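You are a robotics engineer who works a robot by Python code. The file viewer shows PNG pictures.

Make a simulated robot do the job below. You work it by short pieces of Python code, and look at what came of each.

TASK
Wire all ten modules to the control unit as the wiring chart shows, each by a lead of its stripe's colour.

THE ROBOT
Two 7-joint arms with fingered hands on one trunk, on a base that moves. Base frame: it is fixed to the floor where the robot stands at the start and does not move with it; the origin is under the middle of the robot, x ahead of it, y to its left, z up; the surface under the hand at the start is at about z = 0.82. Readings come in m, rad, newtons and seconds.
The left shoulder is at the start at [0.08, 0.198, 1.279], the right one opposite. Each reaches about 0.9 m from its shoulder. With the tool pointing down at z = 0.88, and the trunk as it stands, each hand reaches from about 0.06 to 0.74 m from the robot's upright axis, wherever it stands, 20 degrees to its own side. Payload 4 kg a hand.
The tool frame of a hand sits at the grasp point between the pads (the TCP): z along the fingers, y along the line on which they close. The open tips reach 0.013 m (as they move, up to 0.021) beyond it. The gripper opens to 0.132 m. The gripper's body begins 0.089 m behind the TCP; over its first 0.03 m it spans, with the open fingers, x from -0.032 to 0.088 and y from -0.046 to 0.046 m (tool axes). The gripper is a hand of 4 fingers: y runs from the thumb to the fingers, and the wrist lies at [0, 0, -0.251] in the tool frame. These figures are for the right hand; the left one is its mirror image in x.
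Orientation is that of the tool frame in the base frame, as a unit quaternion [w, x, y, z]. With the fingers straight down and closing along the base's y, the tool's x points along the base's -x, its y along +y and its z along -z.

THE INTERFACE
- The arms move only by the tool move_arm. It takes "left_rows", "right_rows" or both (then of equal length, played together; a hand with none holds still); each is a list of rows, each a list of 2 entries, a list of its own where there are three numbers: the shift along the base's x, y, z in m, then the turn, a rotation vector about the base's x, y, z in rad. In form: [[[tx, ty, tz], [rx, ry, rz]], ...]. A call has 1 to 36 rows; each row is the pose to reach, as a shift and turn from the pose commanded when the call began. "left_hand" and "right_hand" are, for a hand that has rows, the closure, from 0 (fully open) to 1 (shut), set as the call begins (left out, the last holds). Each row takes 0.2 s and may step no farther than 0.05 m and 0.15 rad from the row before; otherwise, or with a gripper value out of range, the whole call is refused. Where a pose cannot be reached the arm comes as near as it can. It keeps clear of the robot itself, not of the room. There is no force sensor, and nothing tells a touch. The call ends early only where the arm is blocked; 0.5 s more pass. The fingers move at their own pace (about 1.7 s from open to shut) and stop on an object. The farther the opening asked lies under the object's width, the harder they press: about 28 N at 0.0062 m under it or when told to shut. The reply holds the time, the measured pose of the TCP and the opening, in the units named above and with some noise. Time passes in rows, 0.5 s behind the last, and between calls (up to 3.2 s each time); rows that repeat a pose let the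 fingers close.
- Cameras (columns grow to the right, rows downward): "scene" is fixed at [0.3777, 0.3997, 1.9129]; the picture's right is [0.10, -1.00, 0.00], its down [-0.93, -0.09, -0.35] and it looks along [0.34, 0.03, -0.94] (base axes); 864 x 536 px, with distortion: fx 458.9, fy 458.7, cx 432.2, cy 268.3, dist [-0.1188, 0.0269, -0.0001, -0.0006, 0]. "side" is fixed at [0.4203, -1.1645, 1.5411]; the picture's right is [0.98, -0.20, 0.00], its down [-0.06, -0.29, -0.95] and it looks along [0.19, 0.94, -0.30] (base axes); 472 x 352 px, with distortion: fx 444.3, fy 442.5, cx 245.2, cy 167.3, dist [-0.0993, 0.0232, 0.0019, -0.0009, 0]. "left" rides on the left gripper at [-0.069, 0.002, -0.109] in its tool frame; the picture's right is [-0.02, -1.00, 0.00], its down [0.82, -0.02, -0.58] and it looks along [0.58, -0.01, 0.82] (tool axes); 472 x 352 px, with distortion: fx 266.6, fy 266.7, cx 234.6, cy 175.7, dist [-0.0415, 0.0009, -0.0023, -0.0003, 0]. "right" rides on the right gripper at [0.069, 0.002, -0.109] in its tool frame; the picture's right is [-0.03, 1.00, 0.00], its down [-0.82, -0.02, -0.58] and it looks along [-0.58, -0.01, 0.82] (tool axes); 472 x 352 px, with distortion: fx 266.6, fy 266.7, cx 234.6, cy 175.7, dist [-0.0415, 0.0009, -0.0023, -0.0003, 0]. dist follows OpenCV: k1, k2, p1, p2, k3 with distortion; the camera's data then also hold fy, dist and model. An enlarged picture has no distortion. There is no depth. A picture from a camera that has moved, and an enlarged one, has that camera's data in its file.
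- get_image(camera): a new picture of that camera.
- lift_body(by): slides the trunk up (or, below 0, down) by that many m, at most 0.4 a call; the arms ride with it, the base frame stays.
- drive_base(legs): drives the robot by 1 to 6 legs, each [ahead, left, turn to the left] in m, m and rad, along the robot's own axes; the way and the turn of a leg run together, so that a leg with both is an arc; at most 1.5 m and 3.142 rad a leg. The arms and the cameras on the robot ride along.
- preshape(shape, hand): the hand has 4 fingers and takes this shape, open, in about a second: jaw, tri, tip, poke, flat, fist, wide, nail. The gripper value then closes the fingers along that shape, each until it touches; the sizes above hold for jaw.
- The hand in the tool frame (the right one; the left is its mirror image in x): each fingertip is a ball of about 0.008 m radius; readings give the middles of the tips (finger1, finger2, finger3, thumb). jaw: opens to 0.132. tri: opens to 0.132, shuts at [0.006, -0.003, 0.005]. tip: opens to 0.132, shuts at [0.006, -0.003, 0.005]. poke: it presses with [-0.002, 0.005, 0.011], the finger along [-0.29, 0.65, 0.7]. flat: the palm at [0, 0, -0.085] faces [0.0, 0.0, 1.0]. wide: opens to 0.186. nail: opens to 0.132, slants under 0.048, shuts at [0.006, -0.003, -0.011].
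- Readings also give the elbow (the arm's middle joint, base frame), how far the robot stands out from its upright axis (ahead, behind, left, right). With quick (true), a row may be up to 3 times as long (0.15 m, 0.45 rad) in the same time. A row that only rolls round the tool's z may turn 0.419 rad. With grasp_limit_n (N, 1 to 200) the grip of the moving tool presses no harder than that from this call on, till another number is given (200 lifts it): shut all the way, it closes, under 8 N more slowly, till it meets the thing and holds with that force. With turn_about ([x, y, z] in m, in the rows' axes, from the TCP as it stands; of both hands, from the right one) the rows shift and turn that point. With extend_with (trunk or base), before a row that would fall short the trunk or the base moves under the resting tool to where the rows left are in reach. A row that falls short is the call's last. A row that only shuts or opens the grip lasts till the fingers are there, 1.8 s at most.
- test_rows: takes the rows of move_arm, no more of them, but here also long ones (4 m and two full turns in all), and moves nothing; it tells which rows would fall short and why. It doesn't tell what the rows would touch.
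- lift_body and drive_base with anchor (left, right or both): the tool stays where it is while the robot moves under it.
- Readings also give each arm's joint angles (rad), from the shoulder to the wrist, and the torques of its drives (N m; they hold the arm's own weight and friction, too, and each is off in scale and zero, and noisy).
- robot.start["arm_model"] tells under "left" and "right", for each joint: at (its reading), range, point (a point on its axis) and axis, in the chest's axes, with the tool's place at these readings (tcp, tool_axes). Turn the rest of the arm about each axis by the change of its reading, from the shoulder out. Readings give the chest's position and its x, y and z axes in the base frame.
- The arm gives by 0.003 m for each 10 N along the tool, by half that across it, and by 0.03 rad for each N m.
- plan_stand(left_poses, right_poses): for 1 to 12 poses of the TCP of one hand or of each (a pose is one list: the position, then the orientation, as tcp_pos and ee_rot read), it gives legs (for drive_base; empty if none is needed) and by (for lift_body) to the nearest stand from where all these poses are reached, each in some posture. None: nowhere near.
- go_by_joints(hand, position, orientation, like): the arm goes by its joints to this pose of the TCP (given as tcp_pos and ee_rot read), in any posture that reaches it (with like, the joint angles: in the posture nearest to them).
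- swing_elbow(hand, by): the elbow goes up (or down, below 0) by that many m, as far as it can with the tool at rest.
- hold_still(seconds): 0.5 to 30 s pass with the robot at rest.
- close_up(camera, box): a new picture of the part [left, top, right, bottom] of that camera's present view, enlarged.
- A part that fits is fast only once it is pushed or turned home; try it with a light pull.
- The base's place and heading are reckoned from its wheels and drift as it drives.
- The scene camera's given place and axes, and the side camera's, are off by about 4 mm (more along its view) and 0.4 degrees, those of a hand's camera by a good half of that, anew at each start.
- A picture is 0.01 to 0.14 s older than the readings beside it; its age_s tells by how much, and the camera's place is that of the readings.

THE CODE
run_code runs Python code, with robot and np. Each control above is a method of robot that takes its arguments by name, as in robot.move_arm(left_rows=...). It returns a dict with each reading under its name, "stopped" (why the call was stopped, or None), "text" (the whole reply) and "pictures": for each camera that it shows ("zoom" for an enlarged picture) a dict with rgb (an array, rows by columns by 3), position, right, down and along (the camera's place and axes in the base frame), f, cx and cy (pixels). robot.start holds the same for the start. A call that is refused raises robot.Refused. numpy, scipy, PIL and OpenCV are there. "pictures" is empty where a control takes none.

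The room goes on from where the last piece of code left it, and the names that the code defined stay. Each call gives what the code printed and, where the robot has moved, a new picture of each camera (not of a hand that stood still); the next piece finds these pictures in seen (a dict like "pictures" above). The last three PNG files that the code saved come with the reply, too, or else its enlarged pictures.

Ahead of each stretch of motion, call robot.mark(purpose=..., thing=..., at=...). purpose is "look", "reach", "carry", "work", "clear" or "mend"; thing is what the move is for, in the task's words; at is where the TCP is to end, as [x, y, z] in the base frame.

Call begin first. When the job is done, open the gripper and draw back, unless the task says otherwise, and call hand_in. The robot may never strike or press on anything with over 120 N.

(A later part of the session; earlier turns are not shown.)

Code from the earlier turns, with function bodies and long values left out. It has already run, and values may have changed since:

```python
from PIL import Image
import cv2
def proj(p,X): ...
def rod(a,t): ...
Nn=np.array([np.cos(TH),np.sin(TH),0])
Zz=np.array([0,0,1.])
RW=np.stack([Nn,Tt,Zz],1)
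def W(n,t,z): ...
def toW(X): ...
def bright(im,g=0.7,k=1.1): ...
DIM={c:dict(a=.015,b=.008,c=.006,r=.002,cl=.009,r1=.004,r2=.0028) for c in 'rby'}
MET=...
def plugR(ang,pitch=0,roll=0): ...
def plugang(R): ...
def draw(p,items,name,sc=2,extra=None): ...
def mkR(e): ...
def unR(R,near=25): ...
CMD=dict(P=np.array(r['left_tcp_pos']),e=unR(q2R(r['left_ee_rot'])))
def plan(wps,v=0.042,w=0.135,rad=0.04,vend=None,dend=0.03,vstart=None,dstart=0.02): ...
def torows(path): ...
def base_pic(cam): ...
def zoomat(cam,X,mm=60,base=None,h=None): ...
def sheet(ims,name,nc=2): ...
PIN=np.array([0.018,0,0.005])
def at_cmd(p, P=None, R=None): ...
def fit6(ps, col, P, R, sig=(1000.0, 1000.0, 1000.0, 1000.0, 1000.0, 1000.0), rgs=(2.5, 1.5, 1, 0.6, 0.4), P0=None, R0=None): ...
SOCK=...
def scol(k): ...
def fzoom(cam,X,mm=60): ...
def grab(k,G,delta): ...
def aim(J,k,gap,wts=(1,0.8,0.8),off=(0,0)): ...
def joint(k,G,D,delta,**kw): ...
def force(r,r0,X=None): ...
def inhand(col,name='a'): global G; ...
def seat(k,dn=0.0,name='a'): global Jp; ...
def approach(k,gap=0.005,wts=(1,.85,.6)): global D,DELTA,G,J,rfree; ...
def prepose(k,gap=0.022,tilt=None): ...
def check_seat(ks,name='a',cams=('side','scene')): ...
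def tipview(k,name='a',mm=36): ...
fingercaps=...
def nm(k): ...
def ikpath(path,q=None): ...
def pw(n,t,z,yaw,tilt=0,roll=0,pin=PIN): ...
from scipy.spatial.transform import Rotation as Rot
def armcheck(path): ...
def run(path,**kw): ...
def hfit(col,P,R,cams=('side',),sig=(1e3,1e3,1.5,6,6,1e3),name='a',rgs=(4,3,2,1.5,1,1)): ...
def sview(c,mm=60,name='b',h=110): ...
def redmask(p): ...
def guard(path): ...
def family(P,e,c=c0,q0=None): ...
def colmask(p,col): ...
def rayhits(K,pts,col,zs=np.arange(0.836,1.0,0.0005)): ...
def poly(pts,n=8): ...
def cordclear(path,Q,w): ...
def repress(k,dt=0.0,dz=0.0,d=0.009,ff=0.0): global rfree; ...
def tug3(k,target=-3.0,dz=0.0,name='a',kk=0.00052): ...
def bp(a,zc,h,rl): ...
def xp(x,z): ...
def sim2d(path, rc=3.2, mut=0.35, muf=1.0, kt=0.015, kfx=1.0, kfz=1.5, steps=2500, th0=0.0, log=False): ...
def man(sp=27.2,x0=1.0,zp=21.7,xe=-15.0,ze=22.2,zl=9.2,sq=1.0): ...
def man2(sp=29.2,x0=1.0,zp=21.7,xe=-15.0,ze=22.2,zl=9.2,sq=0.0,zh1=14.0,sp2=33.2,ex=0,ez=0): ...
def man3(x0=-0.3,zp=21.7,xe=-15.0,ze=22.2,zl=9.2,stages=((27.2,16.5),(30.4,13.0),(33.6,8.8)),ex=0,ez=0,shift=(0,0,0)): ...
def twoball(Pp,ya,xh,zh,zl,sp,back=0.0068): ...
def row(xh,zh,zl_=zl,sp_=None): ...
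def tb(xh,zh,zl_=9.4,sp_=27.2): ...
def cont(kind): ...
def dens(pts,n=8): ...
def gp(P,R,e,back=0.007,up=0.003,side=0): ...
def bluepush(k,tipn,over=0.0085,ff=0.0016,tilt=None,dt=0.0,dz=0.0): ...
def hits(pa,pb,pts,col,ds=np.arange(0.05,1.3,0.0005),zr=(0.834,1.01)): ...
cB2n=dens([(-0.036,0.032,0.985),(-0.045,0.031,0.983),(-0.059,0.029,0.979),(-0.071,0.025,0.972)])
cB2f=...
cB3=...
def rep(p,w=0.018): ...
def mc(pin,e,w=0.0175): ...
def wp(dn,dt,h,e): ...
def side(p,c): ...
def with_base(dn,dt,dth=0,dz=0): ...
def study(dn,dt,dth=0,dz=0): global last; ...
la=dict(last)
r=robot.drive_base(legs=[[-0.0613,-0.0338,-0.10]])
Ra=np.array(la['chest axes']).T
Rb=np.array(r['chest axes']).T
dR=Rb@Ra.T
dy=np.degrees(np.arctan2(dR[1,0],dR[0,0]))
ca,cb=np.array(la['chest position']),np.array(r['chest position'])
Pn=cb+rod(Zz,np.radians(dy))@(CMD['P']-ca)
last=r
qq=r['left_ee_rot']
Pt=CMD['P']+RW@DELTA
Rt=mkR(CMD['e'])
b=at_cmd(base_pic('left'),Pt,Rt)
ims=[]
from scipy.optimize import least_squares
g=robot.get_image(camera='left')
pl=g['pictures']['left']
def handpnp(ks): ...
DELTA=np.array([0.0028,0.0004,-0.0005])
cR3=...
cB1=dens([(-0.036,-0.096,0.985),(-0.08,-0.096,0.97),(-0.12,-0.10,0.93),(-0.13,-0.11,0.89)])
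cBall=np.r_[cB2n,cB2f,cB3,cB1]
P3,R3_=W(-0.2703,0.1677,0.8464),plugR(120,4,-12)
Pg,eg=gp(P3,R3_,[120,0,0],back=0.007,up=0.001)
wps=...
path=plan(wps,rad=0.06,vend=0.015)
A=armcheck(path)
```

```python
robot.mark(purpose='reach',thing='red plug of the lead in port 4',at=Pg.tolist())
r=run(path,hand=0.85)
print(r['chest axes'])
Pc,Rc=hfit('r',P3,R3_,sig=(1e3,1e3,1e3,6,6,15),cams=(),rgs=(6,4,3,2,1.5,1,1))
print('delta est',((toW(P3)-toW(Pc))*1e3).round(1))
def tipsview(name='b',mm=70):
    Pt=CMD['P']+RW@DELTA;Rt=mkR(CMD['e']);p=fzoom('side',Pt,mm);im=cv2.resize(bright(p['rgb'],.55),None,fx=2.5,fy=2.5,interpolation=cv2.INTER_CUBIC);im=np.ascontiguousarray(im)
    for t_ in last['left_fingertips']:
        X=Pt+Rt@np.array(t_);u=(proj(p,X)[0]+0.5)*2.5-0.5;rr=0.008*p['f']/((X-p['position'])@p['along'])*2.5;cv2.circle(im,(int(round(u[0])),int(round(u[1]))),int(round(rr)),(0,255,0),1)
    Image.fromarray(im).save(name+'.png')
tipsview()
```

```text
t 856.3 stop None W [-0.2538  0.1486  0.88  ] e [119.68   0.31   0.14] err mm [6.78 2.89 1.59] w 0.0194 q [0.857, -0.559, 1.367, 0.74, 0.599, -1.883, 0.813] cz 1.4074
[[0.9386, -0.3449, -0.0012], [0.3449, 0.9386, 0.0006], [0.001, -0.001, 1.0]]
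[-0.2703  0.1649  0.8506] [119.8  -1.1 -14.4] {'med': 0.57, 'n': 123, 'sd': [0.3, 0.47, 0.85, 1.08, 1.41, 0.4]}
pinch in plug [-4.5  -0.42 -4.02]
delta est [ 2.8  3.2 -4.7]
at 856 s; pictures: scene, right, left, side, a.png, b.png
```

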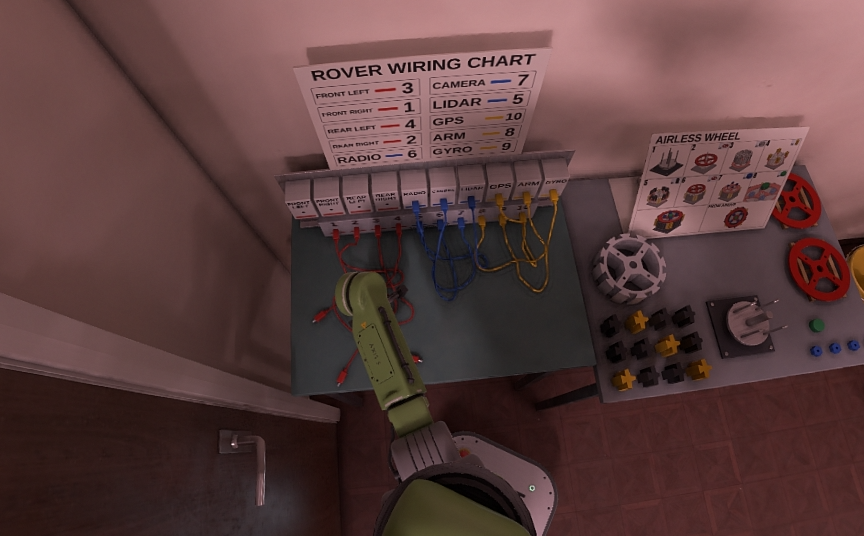

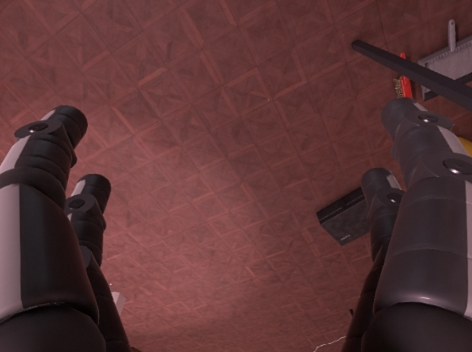

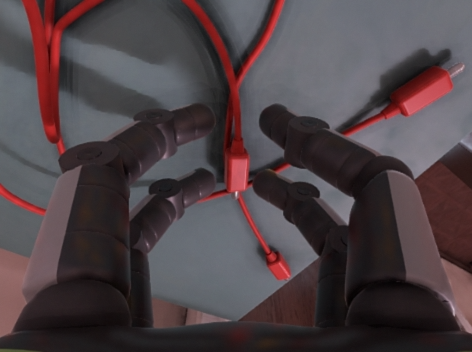

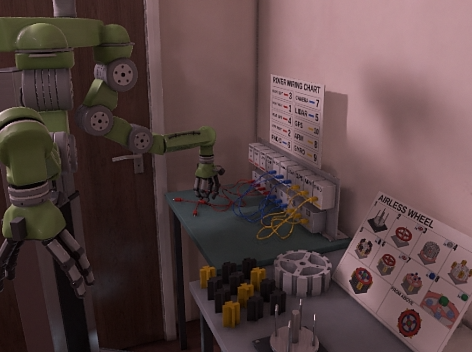

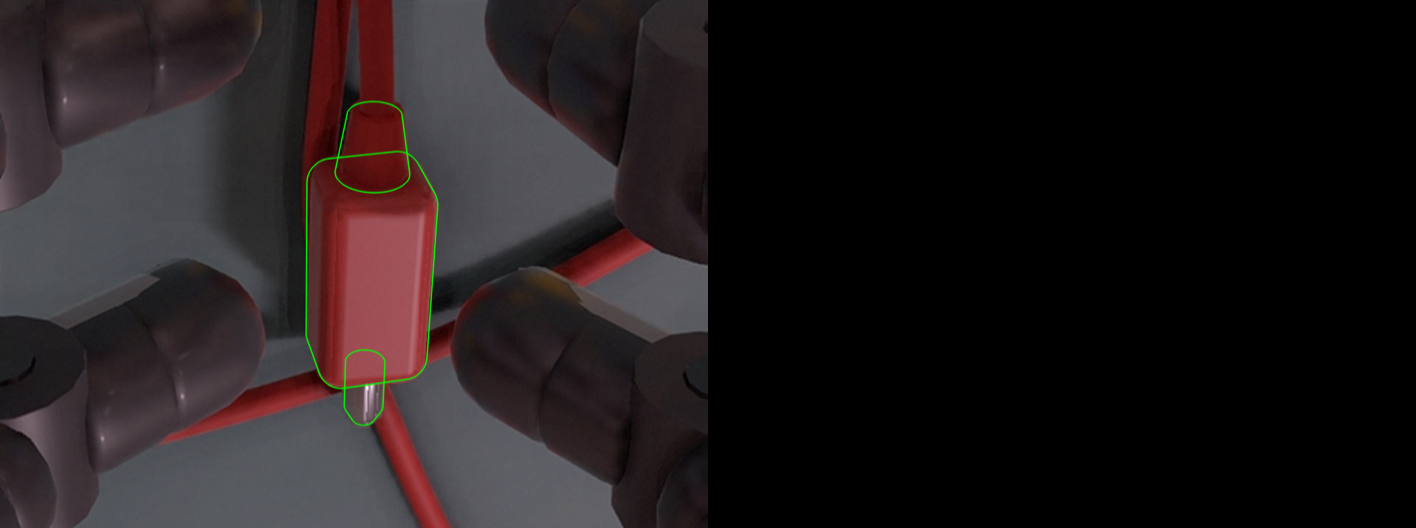

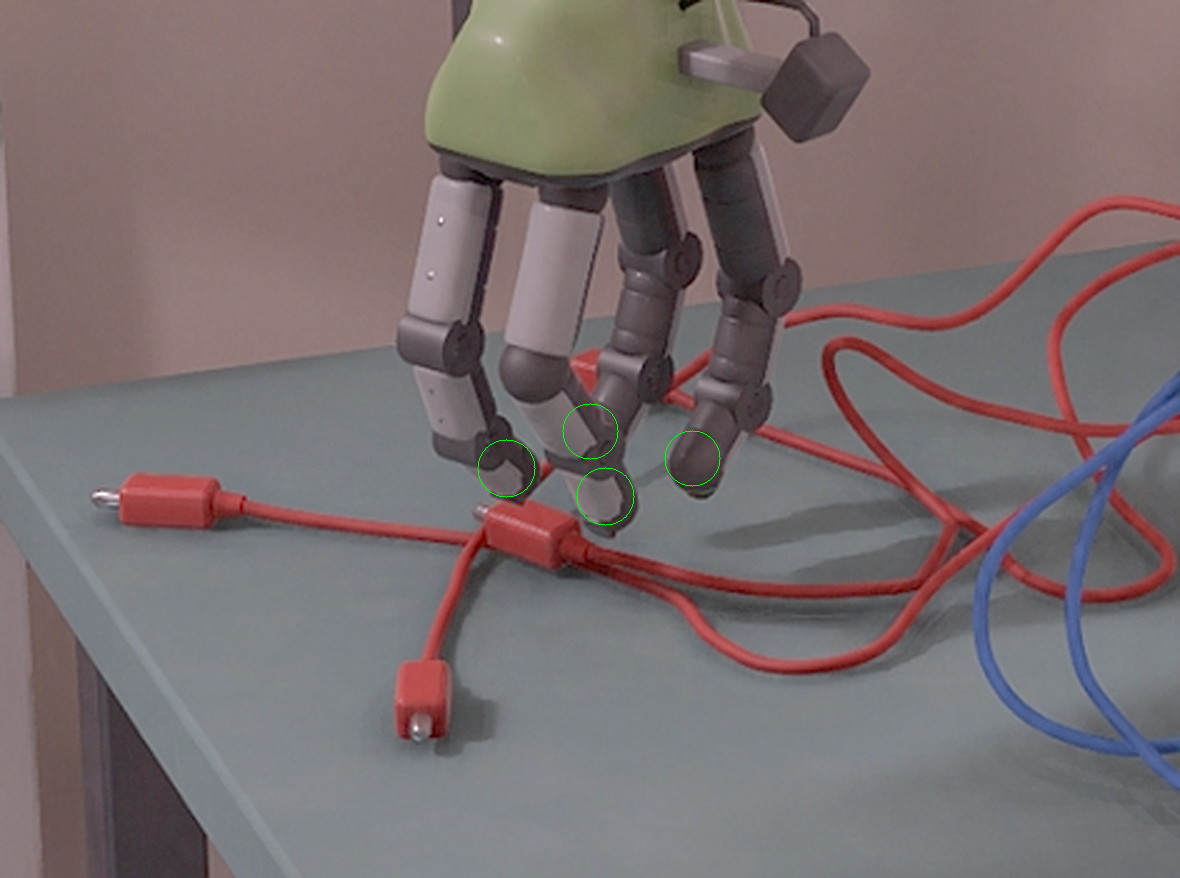

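```python
DELTA=np.array([0.0032,0.0018,-0.0022])
Pc,Rc=hfit('r',P3,plugR(120,2,-14),sig=(1e3,1e3,0.5,6,4,8),cams=(),name='c')
print('delta est',((toW(P3)-toW(Pc))*1e3).round(1))
Ptrue=Pc+RW@DELTA
Pg,eg=gp(Ptrue,Rc,[plugang(Rc)[0],0,-3],back=0.0072,up=0.0008)
print(toW(Pg+RW@DELTA+mkR(eg)@PIN))
path=plan([(Pg+0.012*Zz,eg),(Pg,eg)],v=0.009,rad=0.01,vend=0.005,dend=0.006)
r0=last
r=run(path,hand=0.86);print(force(r,r0,CMD['P']))
Pc,Rc=hfit('r',Ptrue,Rc,sig=(1e3,1e3,0.7,6,4,8),cams=())
tipsview('b')
```

```text
[-0.2707  0.1675  0.8468] [119.5   1.5 -16.4] {'med': 0.68, 'n': 123, 'sd': [0.17, 0.26, 0.43, 0.99, 1.08, 0.35]}
pinch in plug [-6.03 -1.04 -1.85]
delta est [ 3.6  2.  -2.6]
[-0.2672  0.1612  0.8475]
t 858.2 stop None W [-0.2546  0.1457  0.8559] e [119.39   0.36  -2.99] err mm [7.1  2.01 1.25] w 0.018 q [0.843, -0.592, 1.3, 0.794, 0.52, -1.745, 0.759] cz 1.4074
(array([-0.2,  0.7, -0.9]), 4.6)
[-0.2708  0.1679  0.846 ] [119.6   2.1  -5.6] {'med': 0.75, 'n': 117, 'sd': [0.21, 0.39, 0.58, 0.85, 1.39, 0.28]}
pinch in plug [-7.52 -0.03  1.74]
at 858 s; pictures: scene, left, side, c.png, a.png, b.png
```

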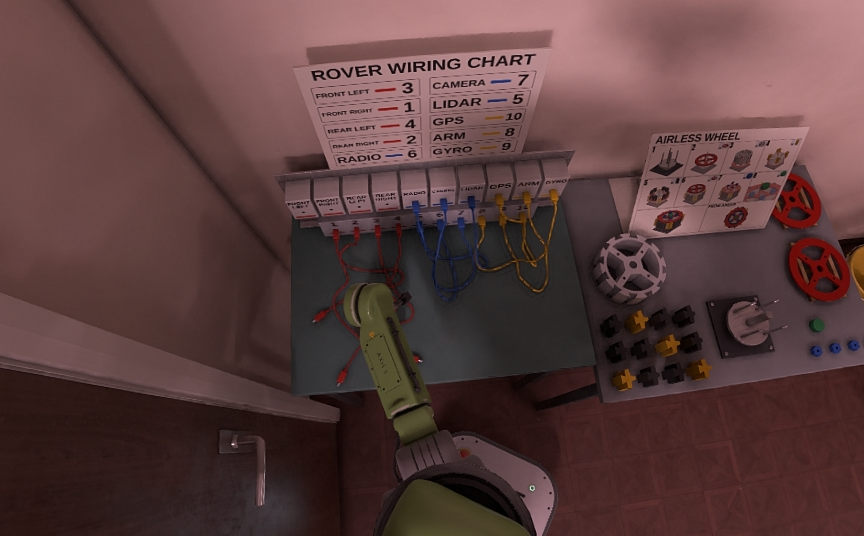

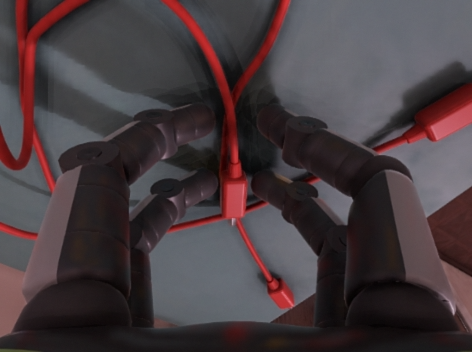

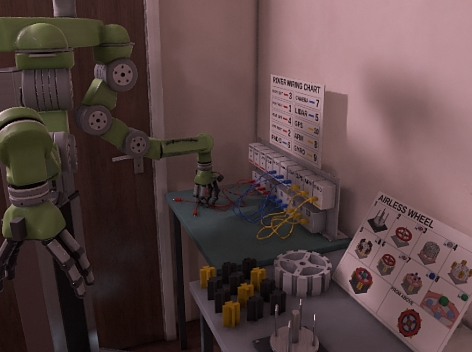

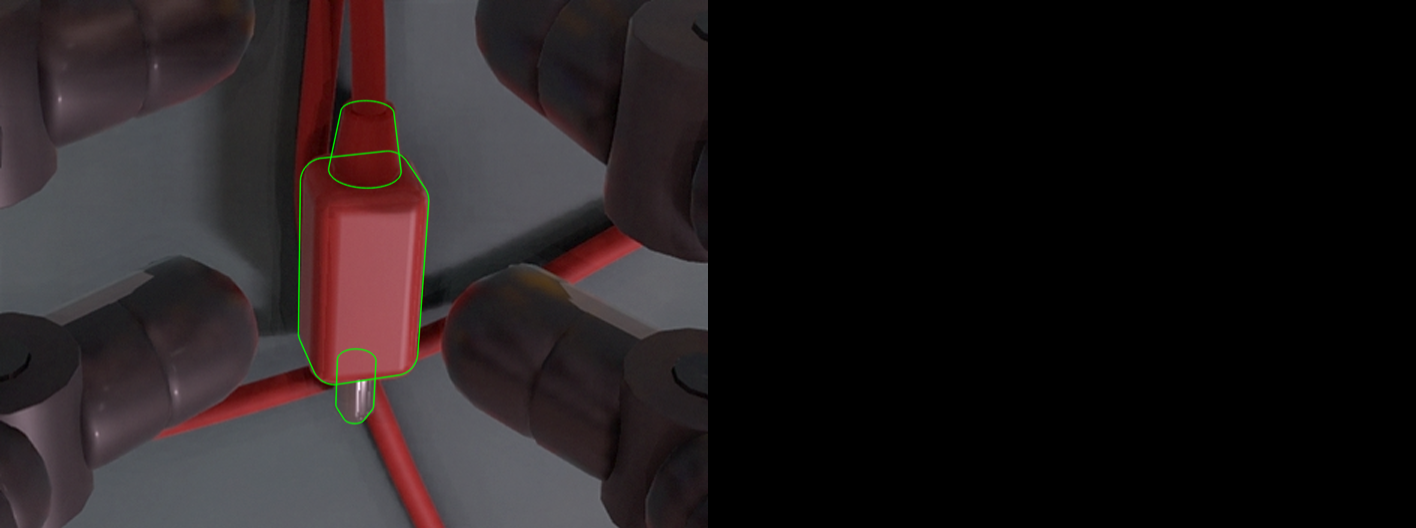

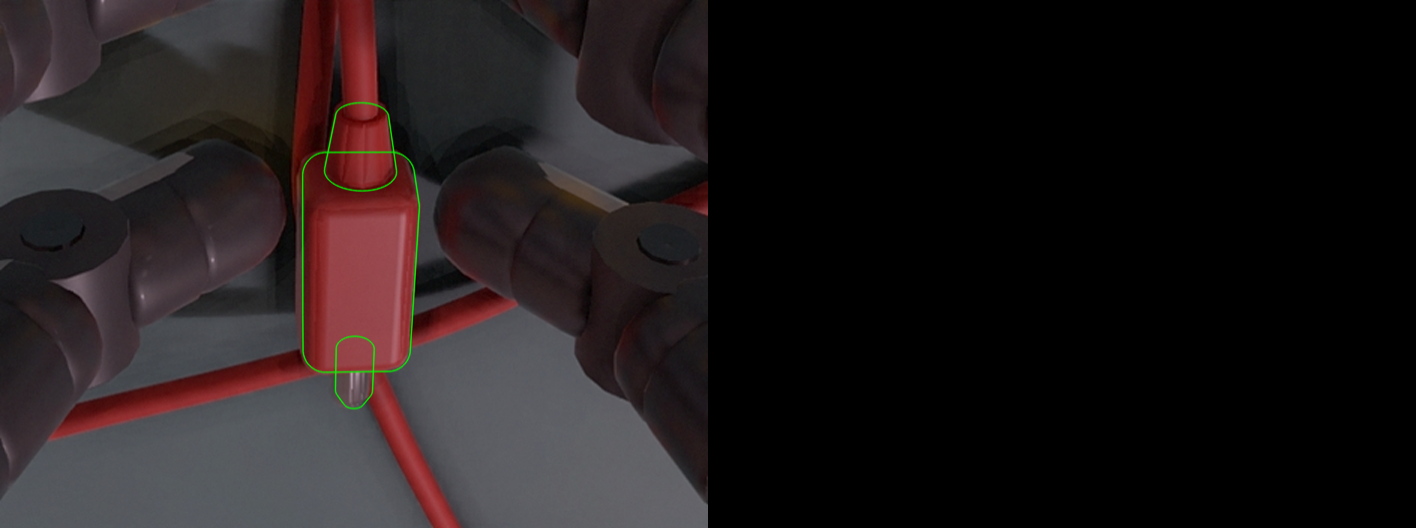

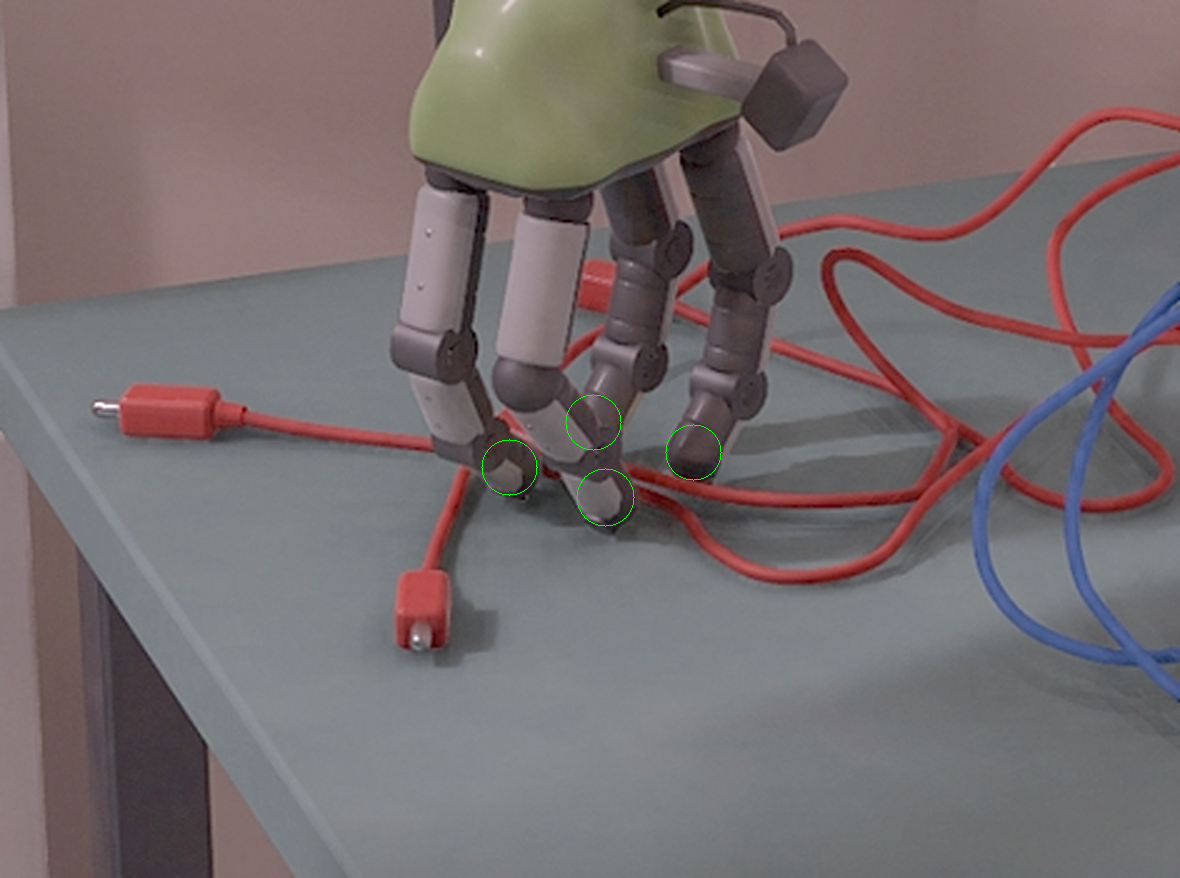

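```python
e=CMD['e'].copy();Pd=CMD['P']-0.0003*Zz
G=((mkR(e).T@(Pc-Pd))*[1,0,1]-[0,0,0.0005],mkR(e).T@plugR(e[0],1,-6))
robot.mark(purpose='carry',thing='red plug of the lead in port 4',at=(Pd+0.025*Zz).tolist())
rows=np.r_[np.tile(np.r_[Pd,e],(5,1)),[np.r_[Pd+0.025*u*Zz,e+[0,0,3*u]] for u in (0.2,0.6,1)]]
r=run(rows,hand=0.985);inhand('r')
sview((-0.25,0.15,0.87),120,'b',h=120)
```

```text
t 860.9 stop None W [-0.256   0.1466  0.8806] e [119.53   0.2   -0.16] err mm [5.77 2.99 1.25] w 0.0 q [0.852, -0.578, 1.374, 0.752, 0.595, -1.88, 0.812] cz 1.4074
G [25.78 -0.64  3.54] ypr [ 1.1   6.26 -3.68] {'med': 0.2, 'n': 72, 'sd': [0.26, 0.43, 0.61, 0.69, 1.92, 0.23]} [[-0.0186, 0.0073, 0.0064], [0.0181, 0.0103, 0.0042], [0.0187, -0.0124, 0.0043], [-0.0189, -0.0001, 0.0032]]
at 862 s; pictures: scene, left, side, a.png, b.png
```

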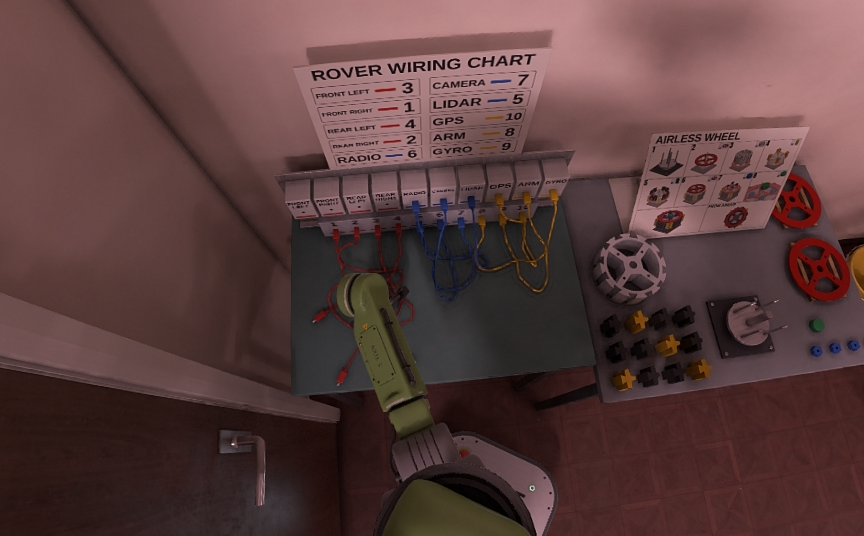

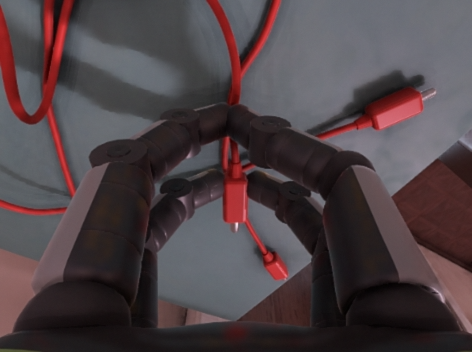

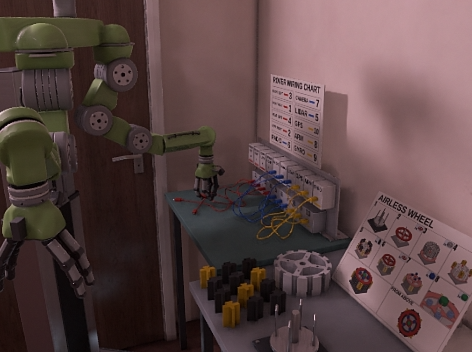

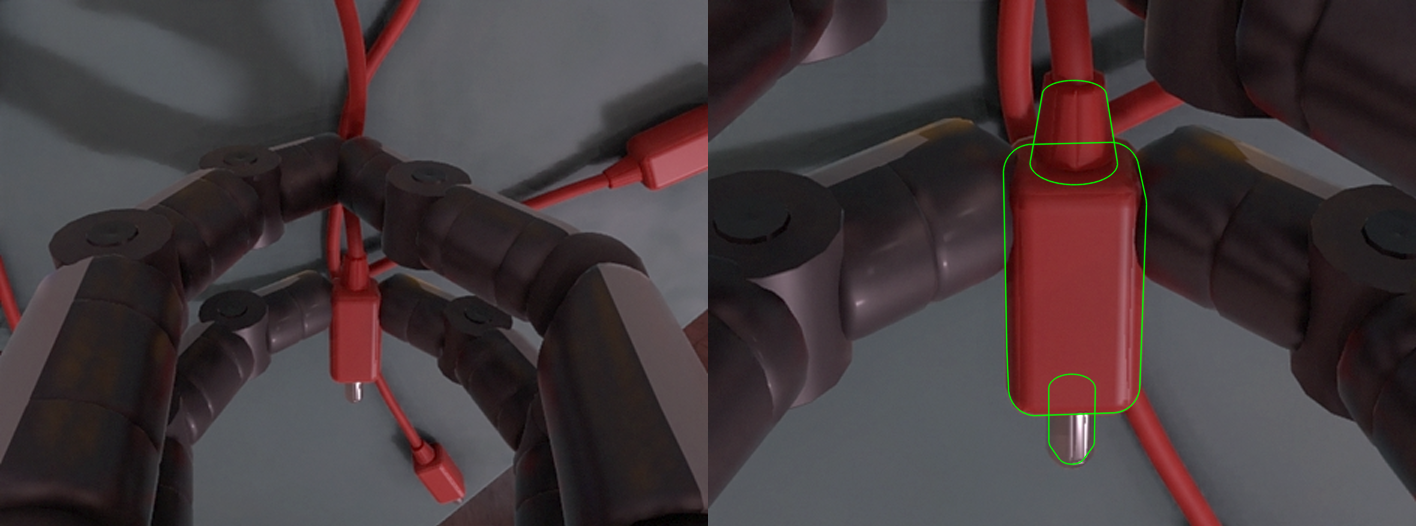

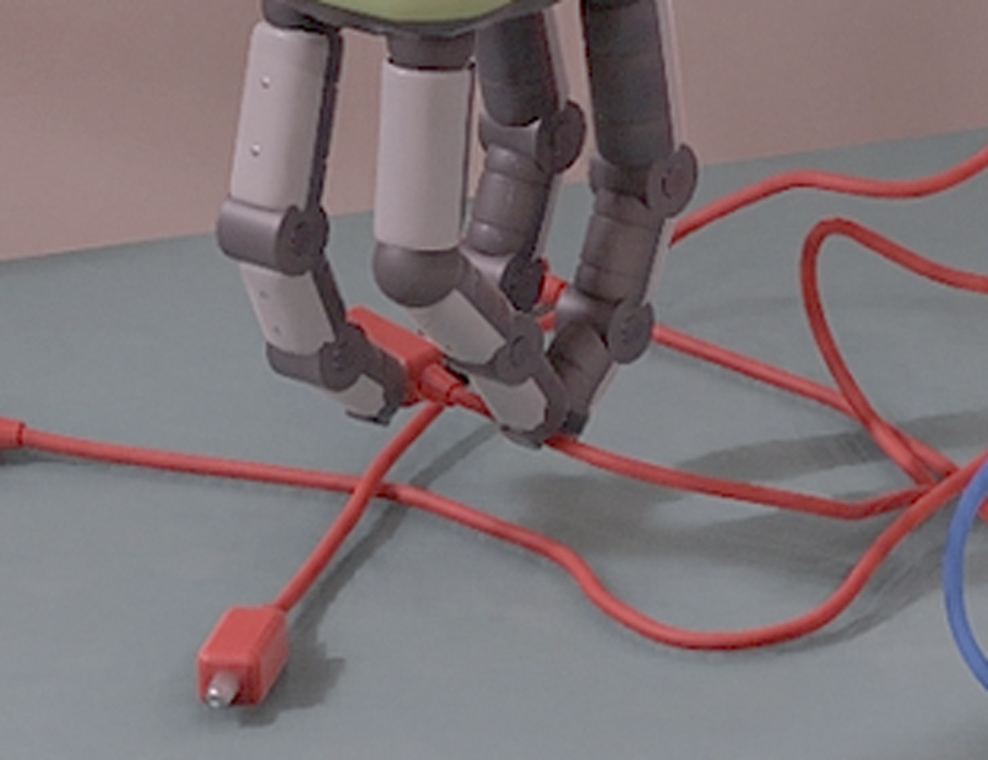

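```python
DELTA=np.array([0.0036,0.0018,-0.0025])
Pe,ee=prepose('RL',tilt=-2.5);c=toW(Pe);print(c,ee)
via=[pw(-0.235,0.165,0.915,88,0,0),pw(-0.165,0.17,0.97,40,0,0)]
path=plan(via+[(W(c[0]-0.04,c[1],c[2]+0.004),ee),(Pe,ee)],vend=0.012,rad=0.05);print(len(path),guard(path),cordclear(path,cBall,0.013))
robot.mark(purpose='carry',thing='red plug to module REAR LEFT',at=Pe.tolist())
rfree=run(path);print(rfree['left_fingertips']);D=grab('RL',G,DELTA);J=joint('RL',G,D,DELTA,gsig=(2,1,2.5,3,8,4),dsig=(3,3,2))
sview((-0.12,0.13,0.91),200,'b',h=120)
```

```text
[-0.074   0.158   0.9918] [-1.1023 -2.5     3.6801]
22 (np.float64(0.0241), 0, np.float64(-2.29), np.float64(-1.03), np.float64(0.8)) (np.float64(77.8), 21, [-0.036, 0.032, 0.985])
t 867.6 stop None W [-0.0686  0.16    0.9915] e [-0.77 -2.08  3.65] err mm [ 5.42  2.03 -0.27] w 0.0 q [0.745, 0.429, 0.805, 0.489, 0.686, -2.168, -1.035] cz 1.4072
[[-0.0186, 0.0073, 0.0064], [0.0181, 0.0103, 0.0042], [0.0187, -0.0124, 0.0043], [-0.0189, -0.0001, 0.0032]]
tip-socket mm [-19.68   0.19   0.86] sd [0.39 0.13 0.68] plug ypr [-0.61  7.73  0.49] sd(r,p,y) [0.72 1.17 0.18]
  delta [ 6.22  2.01 -3.34] drot [ 0.   -0.32  0.26] G [25.62 -0.58  3.54] dG [-0.16  0.06  0.    0.39 -3.59 -0.43] bias [-0.49  0.12 -0.09] res [(83, 0.22), (15, 0.12), (31, 0.41), (2, 0.21)]
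at 868 s; pictures: scene, left, side, a.png, b.png
```

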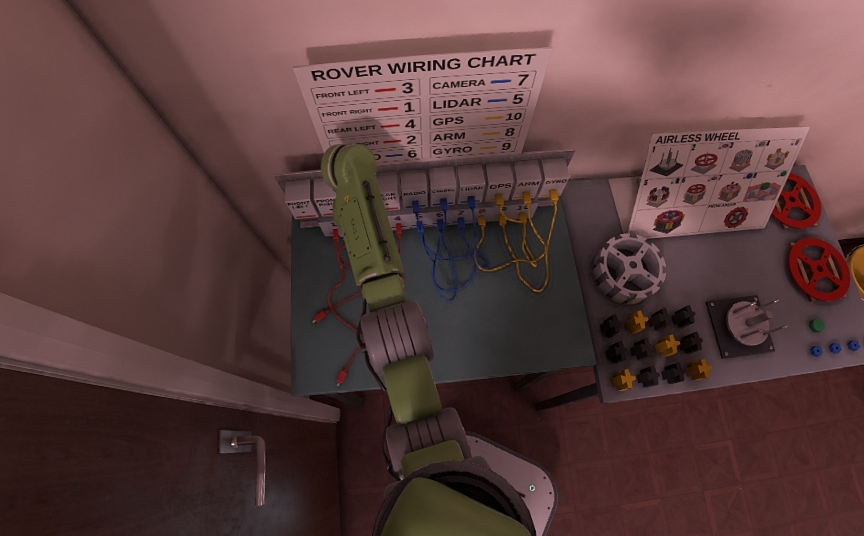

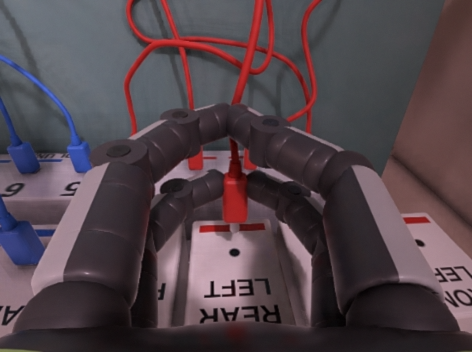

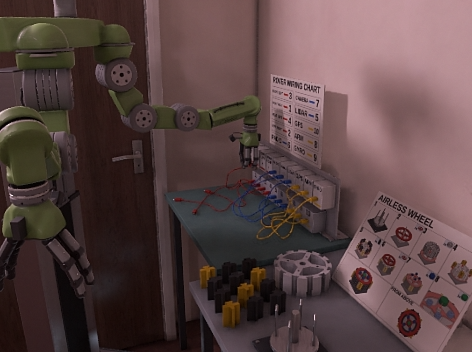

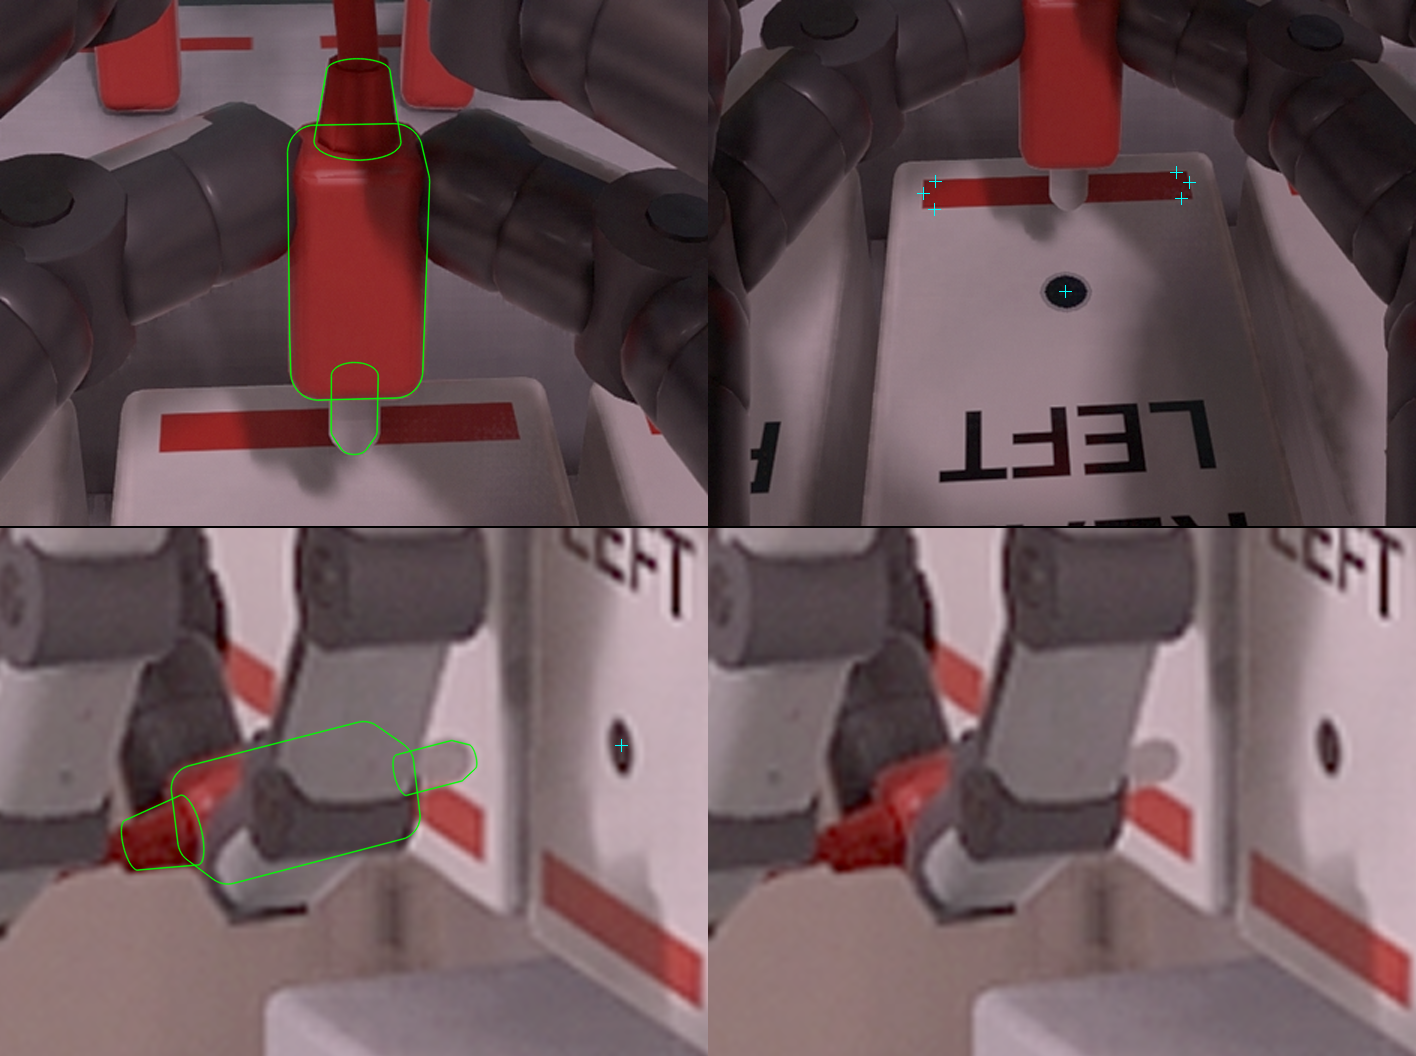

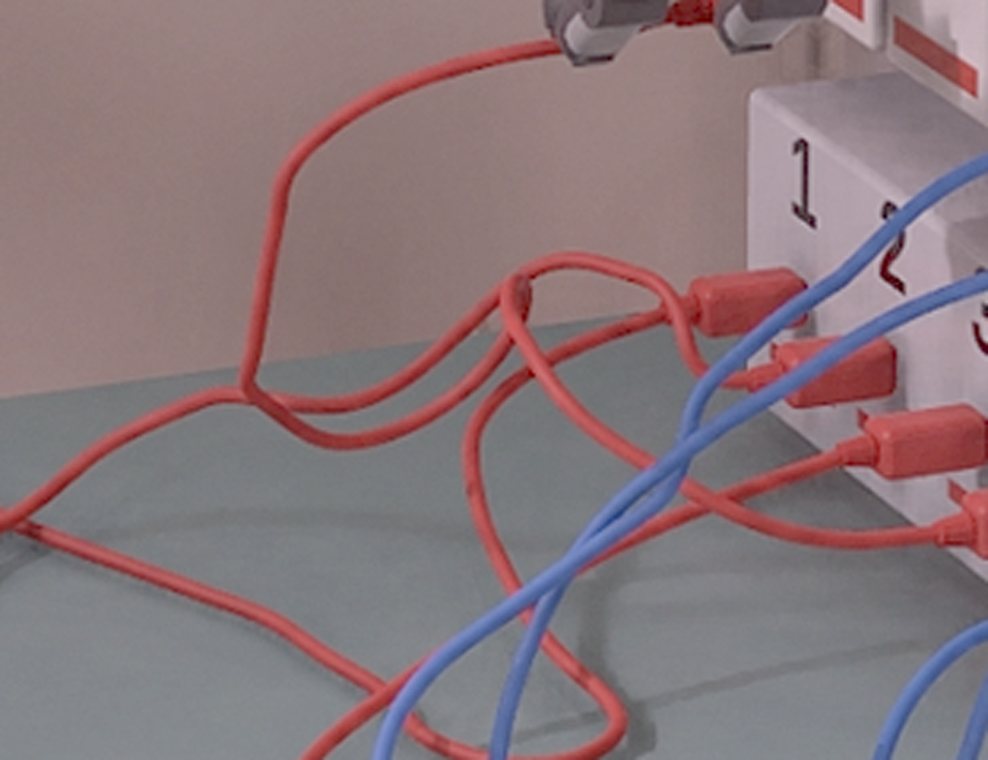

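```python
p=fzoom('side',W(-0.02,0.16,1.07),200);im=np.ascontiguousarray(cv2.resize(bright(p['rgb'],.6),None,fx=2.4,fy=2.4,interpolation=cv2.INTER_CUBIC))
for z in np.arange(1.0,1.16,0.02):
    for n_ in (0,0.04):
        u=(proj(p,W(n_,0.16,z))[0]+0.5)*2.4-0.5;cv2.circle(im,(int(u[0]),int(u[1])),3,(0,255,255),-1)
        if n_: cv2.putText(im,'%.2f'%z,(int(u[0])+6,int(u[1])+4),0,0.5,(0,255,255),1)
Image.fromarray(im).save('a.png')
```

```text
at 868 s; pictures: a.png
```

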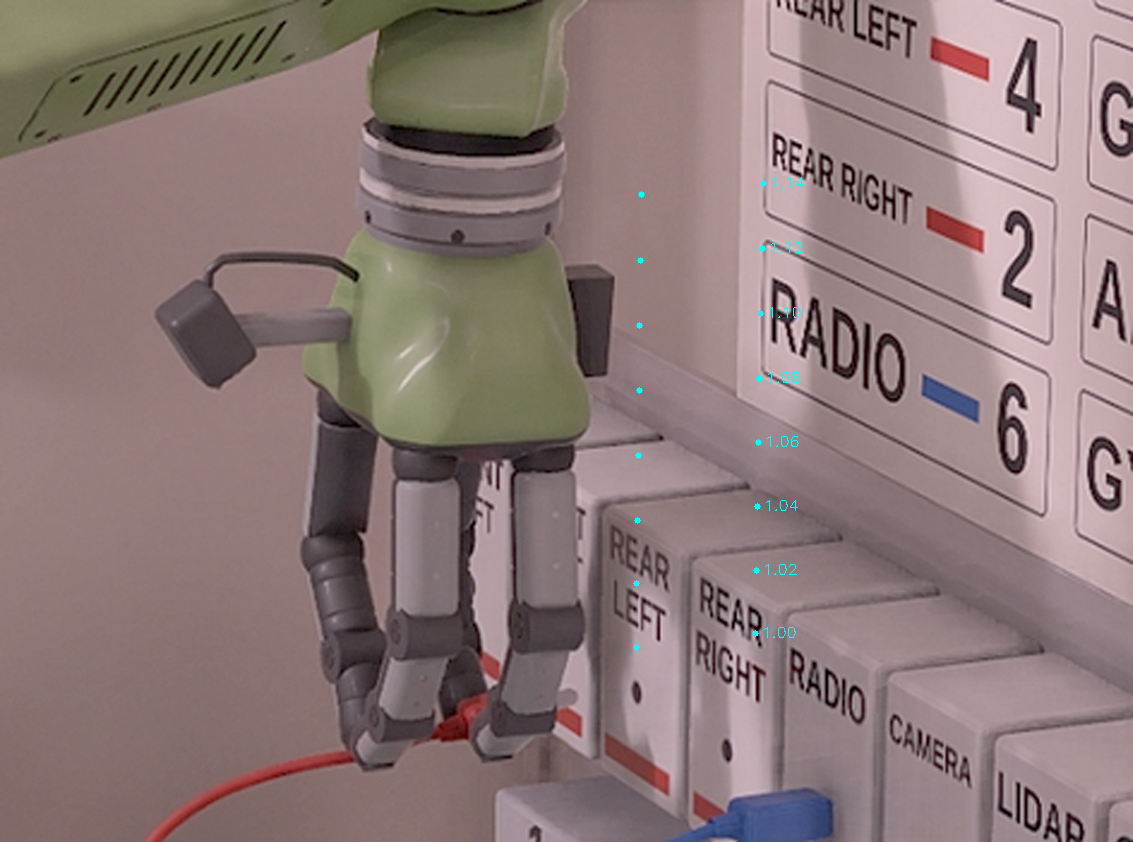

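```python
approach('RL',gap=0.005,wts=(1,.75,0))
```

```text
t 869.4 stop None W [-0.0519  0.1578  0.9969] e [-0.46 -8.21  3.32] err mm [7.05 0.52 1.12] w 0.0 q [0.73, 0.719, 0.579, 0.312, 0.668, -2.161, -1.021] cz 1.4072
socket not found
tip-socket mm [-4.65 -1.15  0.1 ] sd [0.29 0.18 0.69] plug ypr [-0.32  1.37 -0.24] sd(r,p,y) [0.74 1.14 0.16]
  delta [ 6.42  1.18 -2.88] drot [-0.34 -0.15 -0.08] G [25.78 -0.56  3.58] dG [ 0.16  0.01  0.04 -0.37  0.39  0.  ] bias [-0.76  0.11  0.  ] res [(83, 0.36), (13, 0.09), (18, 0.37)]
at 869 s; pictures: scene, left, side, a.png
```

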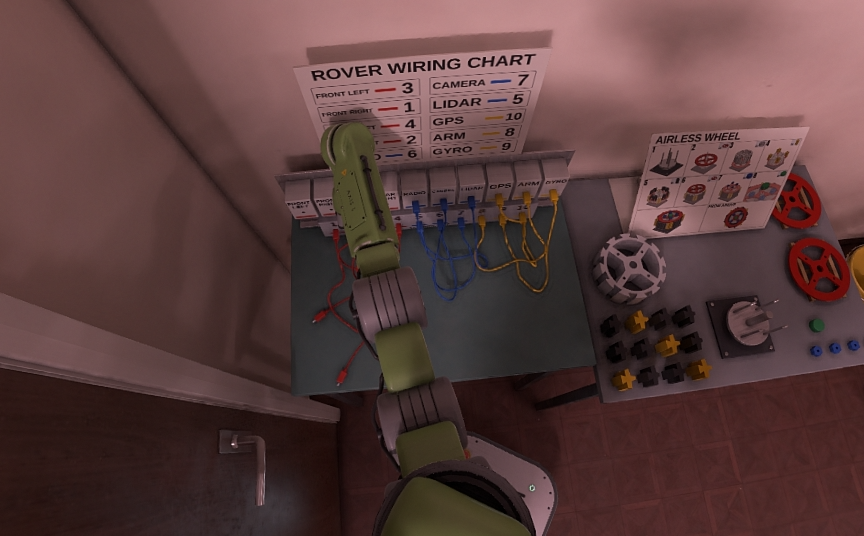

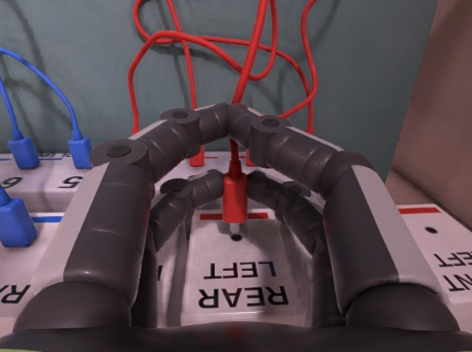

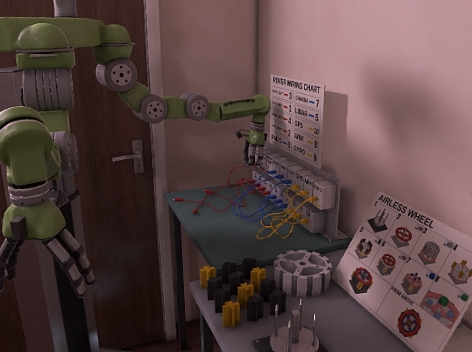

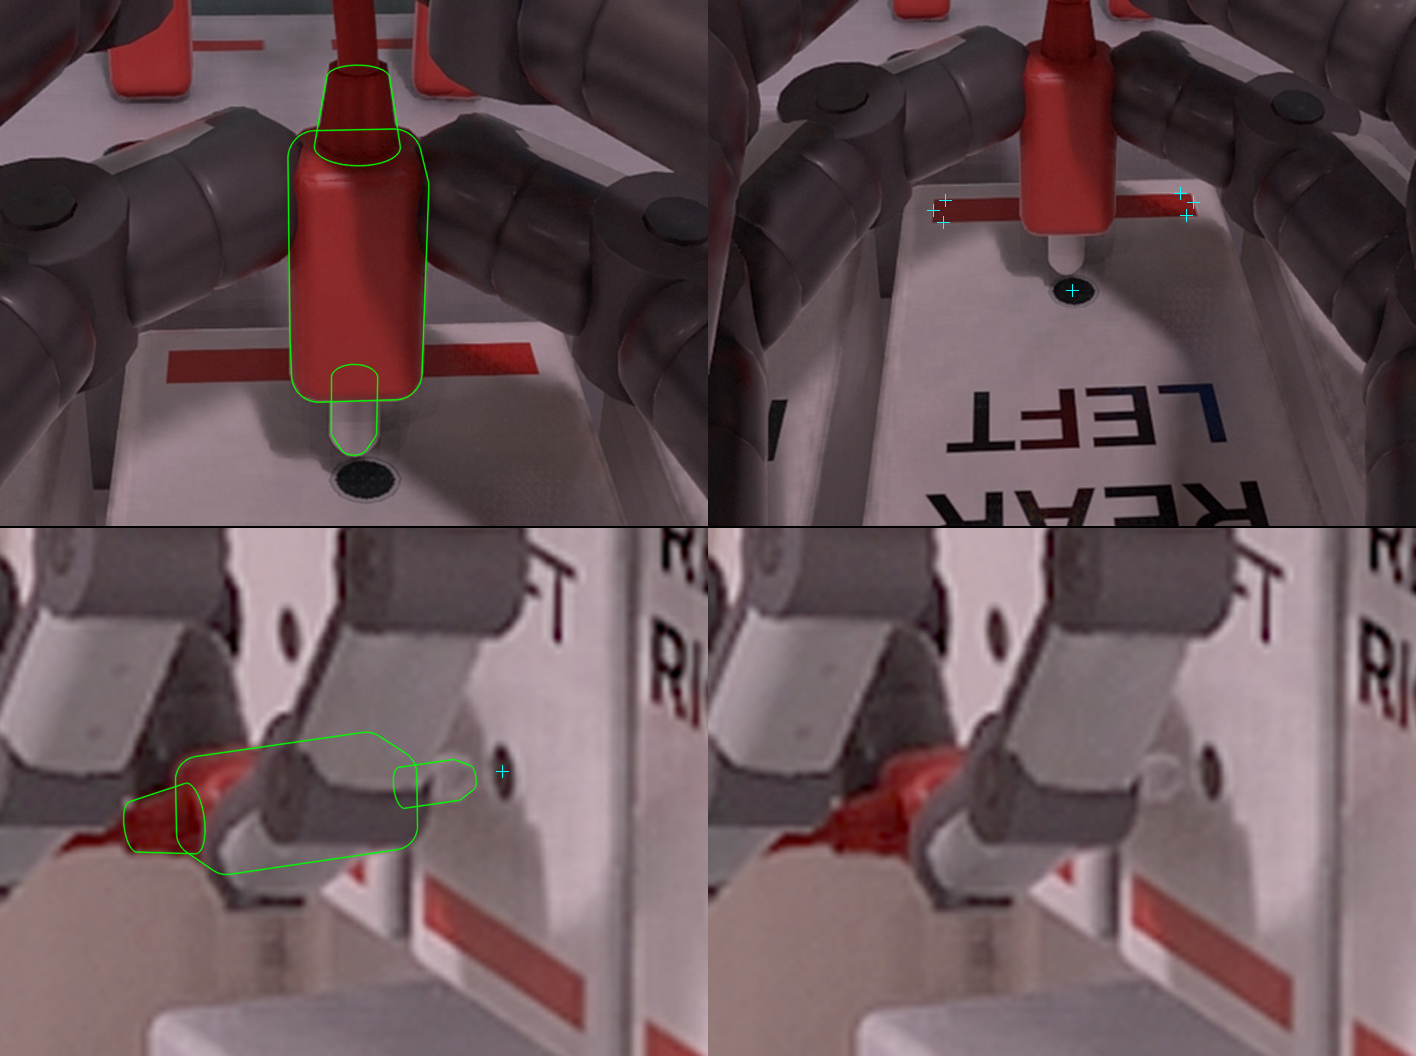

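```python
Pe,ee=aim(J,'RL',0.003,(1,0,0),(0,0));print(toW(Pe),ee)
def redrows(Pe,ee,tilt=None,over=0.008,ff=0.0016,d1=0.004,dz=0.0):
    L=MET['r']['l'];A=np.array([np.r_[Pe+d*Nn,ee] for d in (0,0.0035,0.003+d1)]);B=A[-1,:3];e1=ee.copy()
    if tilt is not None: e1[1]=tilt
    off=mkR(ee)@PIN-mkR(e1)@PIN;d=L-d1+over;n=int(np.ceil(d/0.003))
    C=np.array([np.r_[B+d*u*Nn+(ff+dz)*min(1,u*1.5)*Zz+off*min(1,u*1.7),ee+(e1-ee)*min(1,u*1.7)] for u in np.arange(1,n+1)/n]);return A,C
A_,C_=redrows(Pe,ee,tilt=-4.5,dz=0.0005)
print(robot.test_rows(left_rows=torows(np.r_[A_,C_]))['text'])
print([(np.round(q,2).tolist(),round(float(np.max(e_)),4)) for q,e_ in ikpath(np.r_[A_,C_])])
```

```text
[-0.0573  0.1582  0.9957] [-0.1853 -8.2947  3.6295]
every row is in reach
left fingertips at the last pose, as now bent (base frame): [[0.803, 0.597, 0.992], [0.839, 0.6, 0.991], [0.835, 0.622, 0.993], [0.801, 0.604, 0.996]]
[([0.73, 0.71, 0.58, 0.31, 0.66, -2.16, -1.01], 0.0), ([0.73, 0.74, 0.55, 0.31, 0.65, -2.15, -1.02], 0.0001), ([0.73, 0.77, 0.52, 0.3, 0.65, -2.13, -1.03], 0.0002), ([0.73, 0.74, 0.54, 0.32, 0.64, -2.12, -1.03], 0.0001), ([0.73, 0.72, 0.56, 0.34, 0.64, -2.11, -1.04], 0.0001), ([0.73, 0.69, 0.58, 0.36, 0.64, -2.1, -1.05], 0.0001), ([0.73, 0.71, 0.56, 0.36, 0.63, -2.09, -1.05], 0.0001), ([0.73, 0.73, 0.53, 0.35, 0.63, -2.08, -1.06], 0.0001)]
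at 869 s; pictures: scene, side
```

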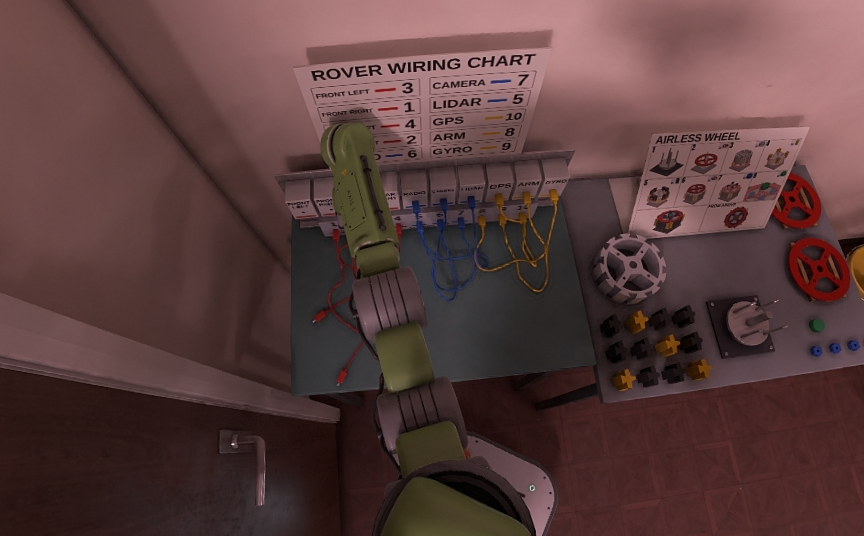

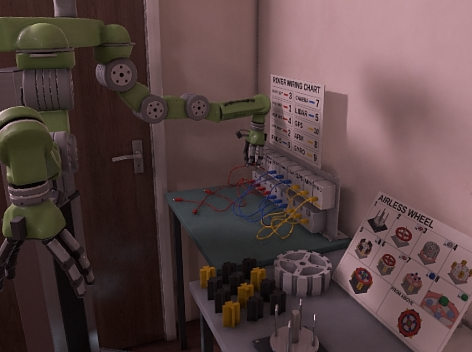

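```python
Jpre=J;DELTA=J['delta'].copy()
robot.mark(purpose='work',thing='press the plug home in '+nm('RL'),at=(Pe+0.0122*Nn).tolist())
r=run(A_);print('entered',force(r,rfree))
seat('RL',-0.001,'b');tipview('RL','a',mm=40)
```

```text
t 870.3 stop None W [-0.0457  0.161   0.995 ] e [ 0.01 -8.2   3.35] err mm [ 4.63  2.77 -0.68] w 0.0 q [0.73, 0.796, 0.492, 0.293, 0.646, -2.121, -1.033] cz 1.4072
entered (array([ 1.4, -0.3,  0.2]), 1.7)
tip-socket mm [ 2.48  0.13 -0.72] sd [0.32 0.45 0.71] plug ypr [0.05 1.73 0.58] sd(r,p,y) [0.63 1.13 0.17]
  delta [ 4.7   1.17 -3.18] drot [-0.12  0.01  0.19] G [26.09 -0.52  4.03] dG [ 0.46  0.05  0.45  0.6  -0.52 -0.2 ] bias [-0.43  0.1  -0.06] res [(83, 0.57), (14, 0.19), (8, 0.34)]
at 870 s; pictures: scene, left, side, b.png, a.png
```

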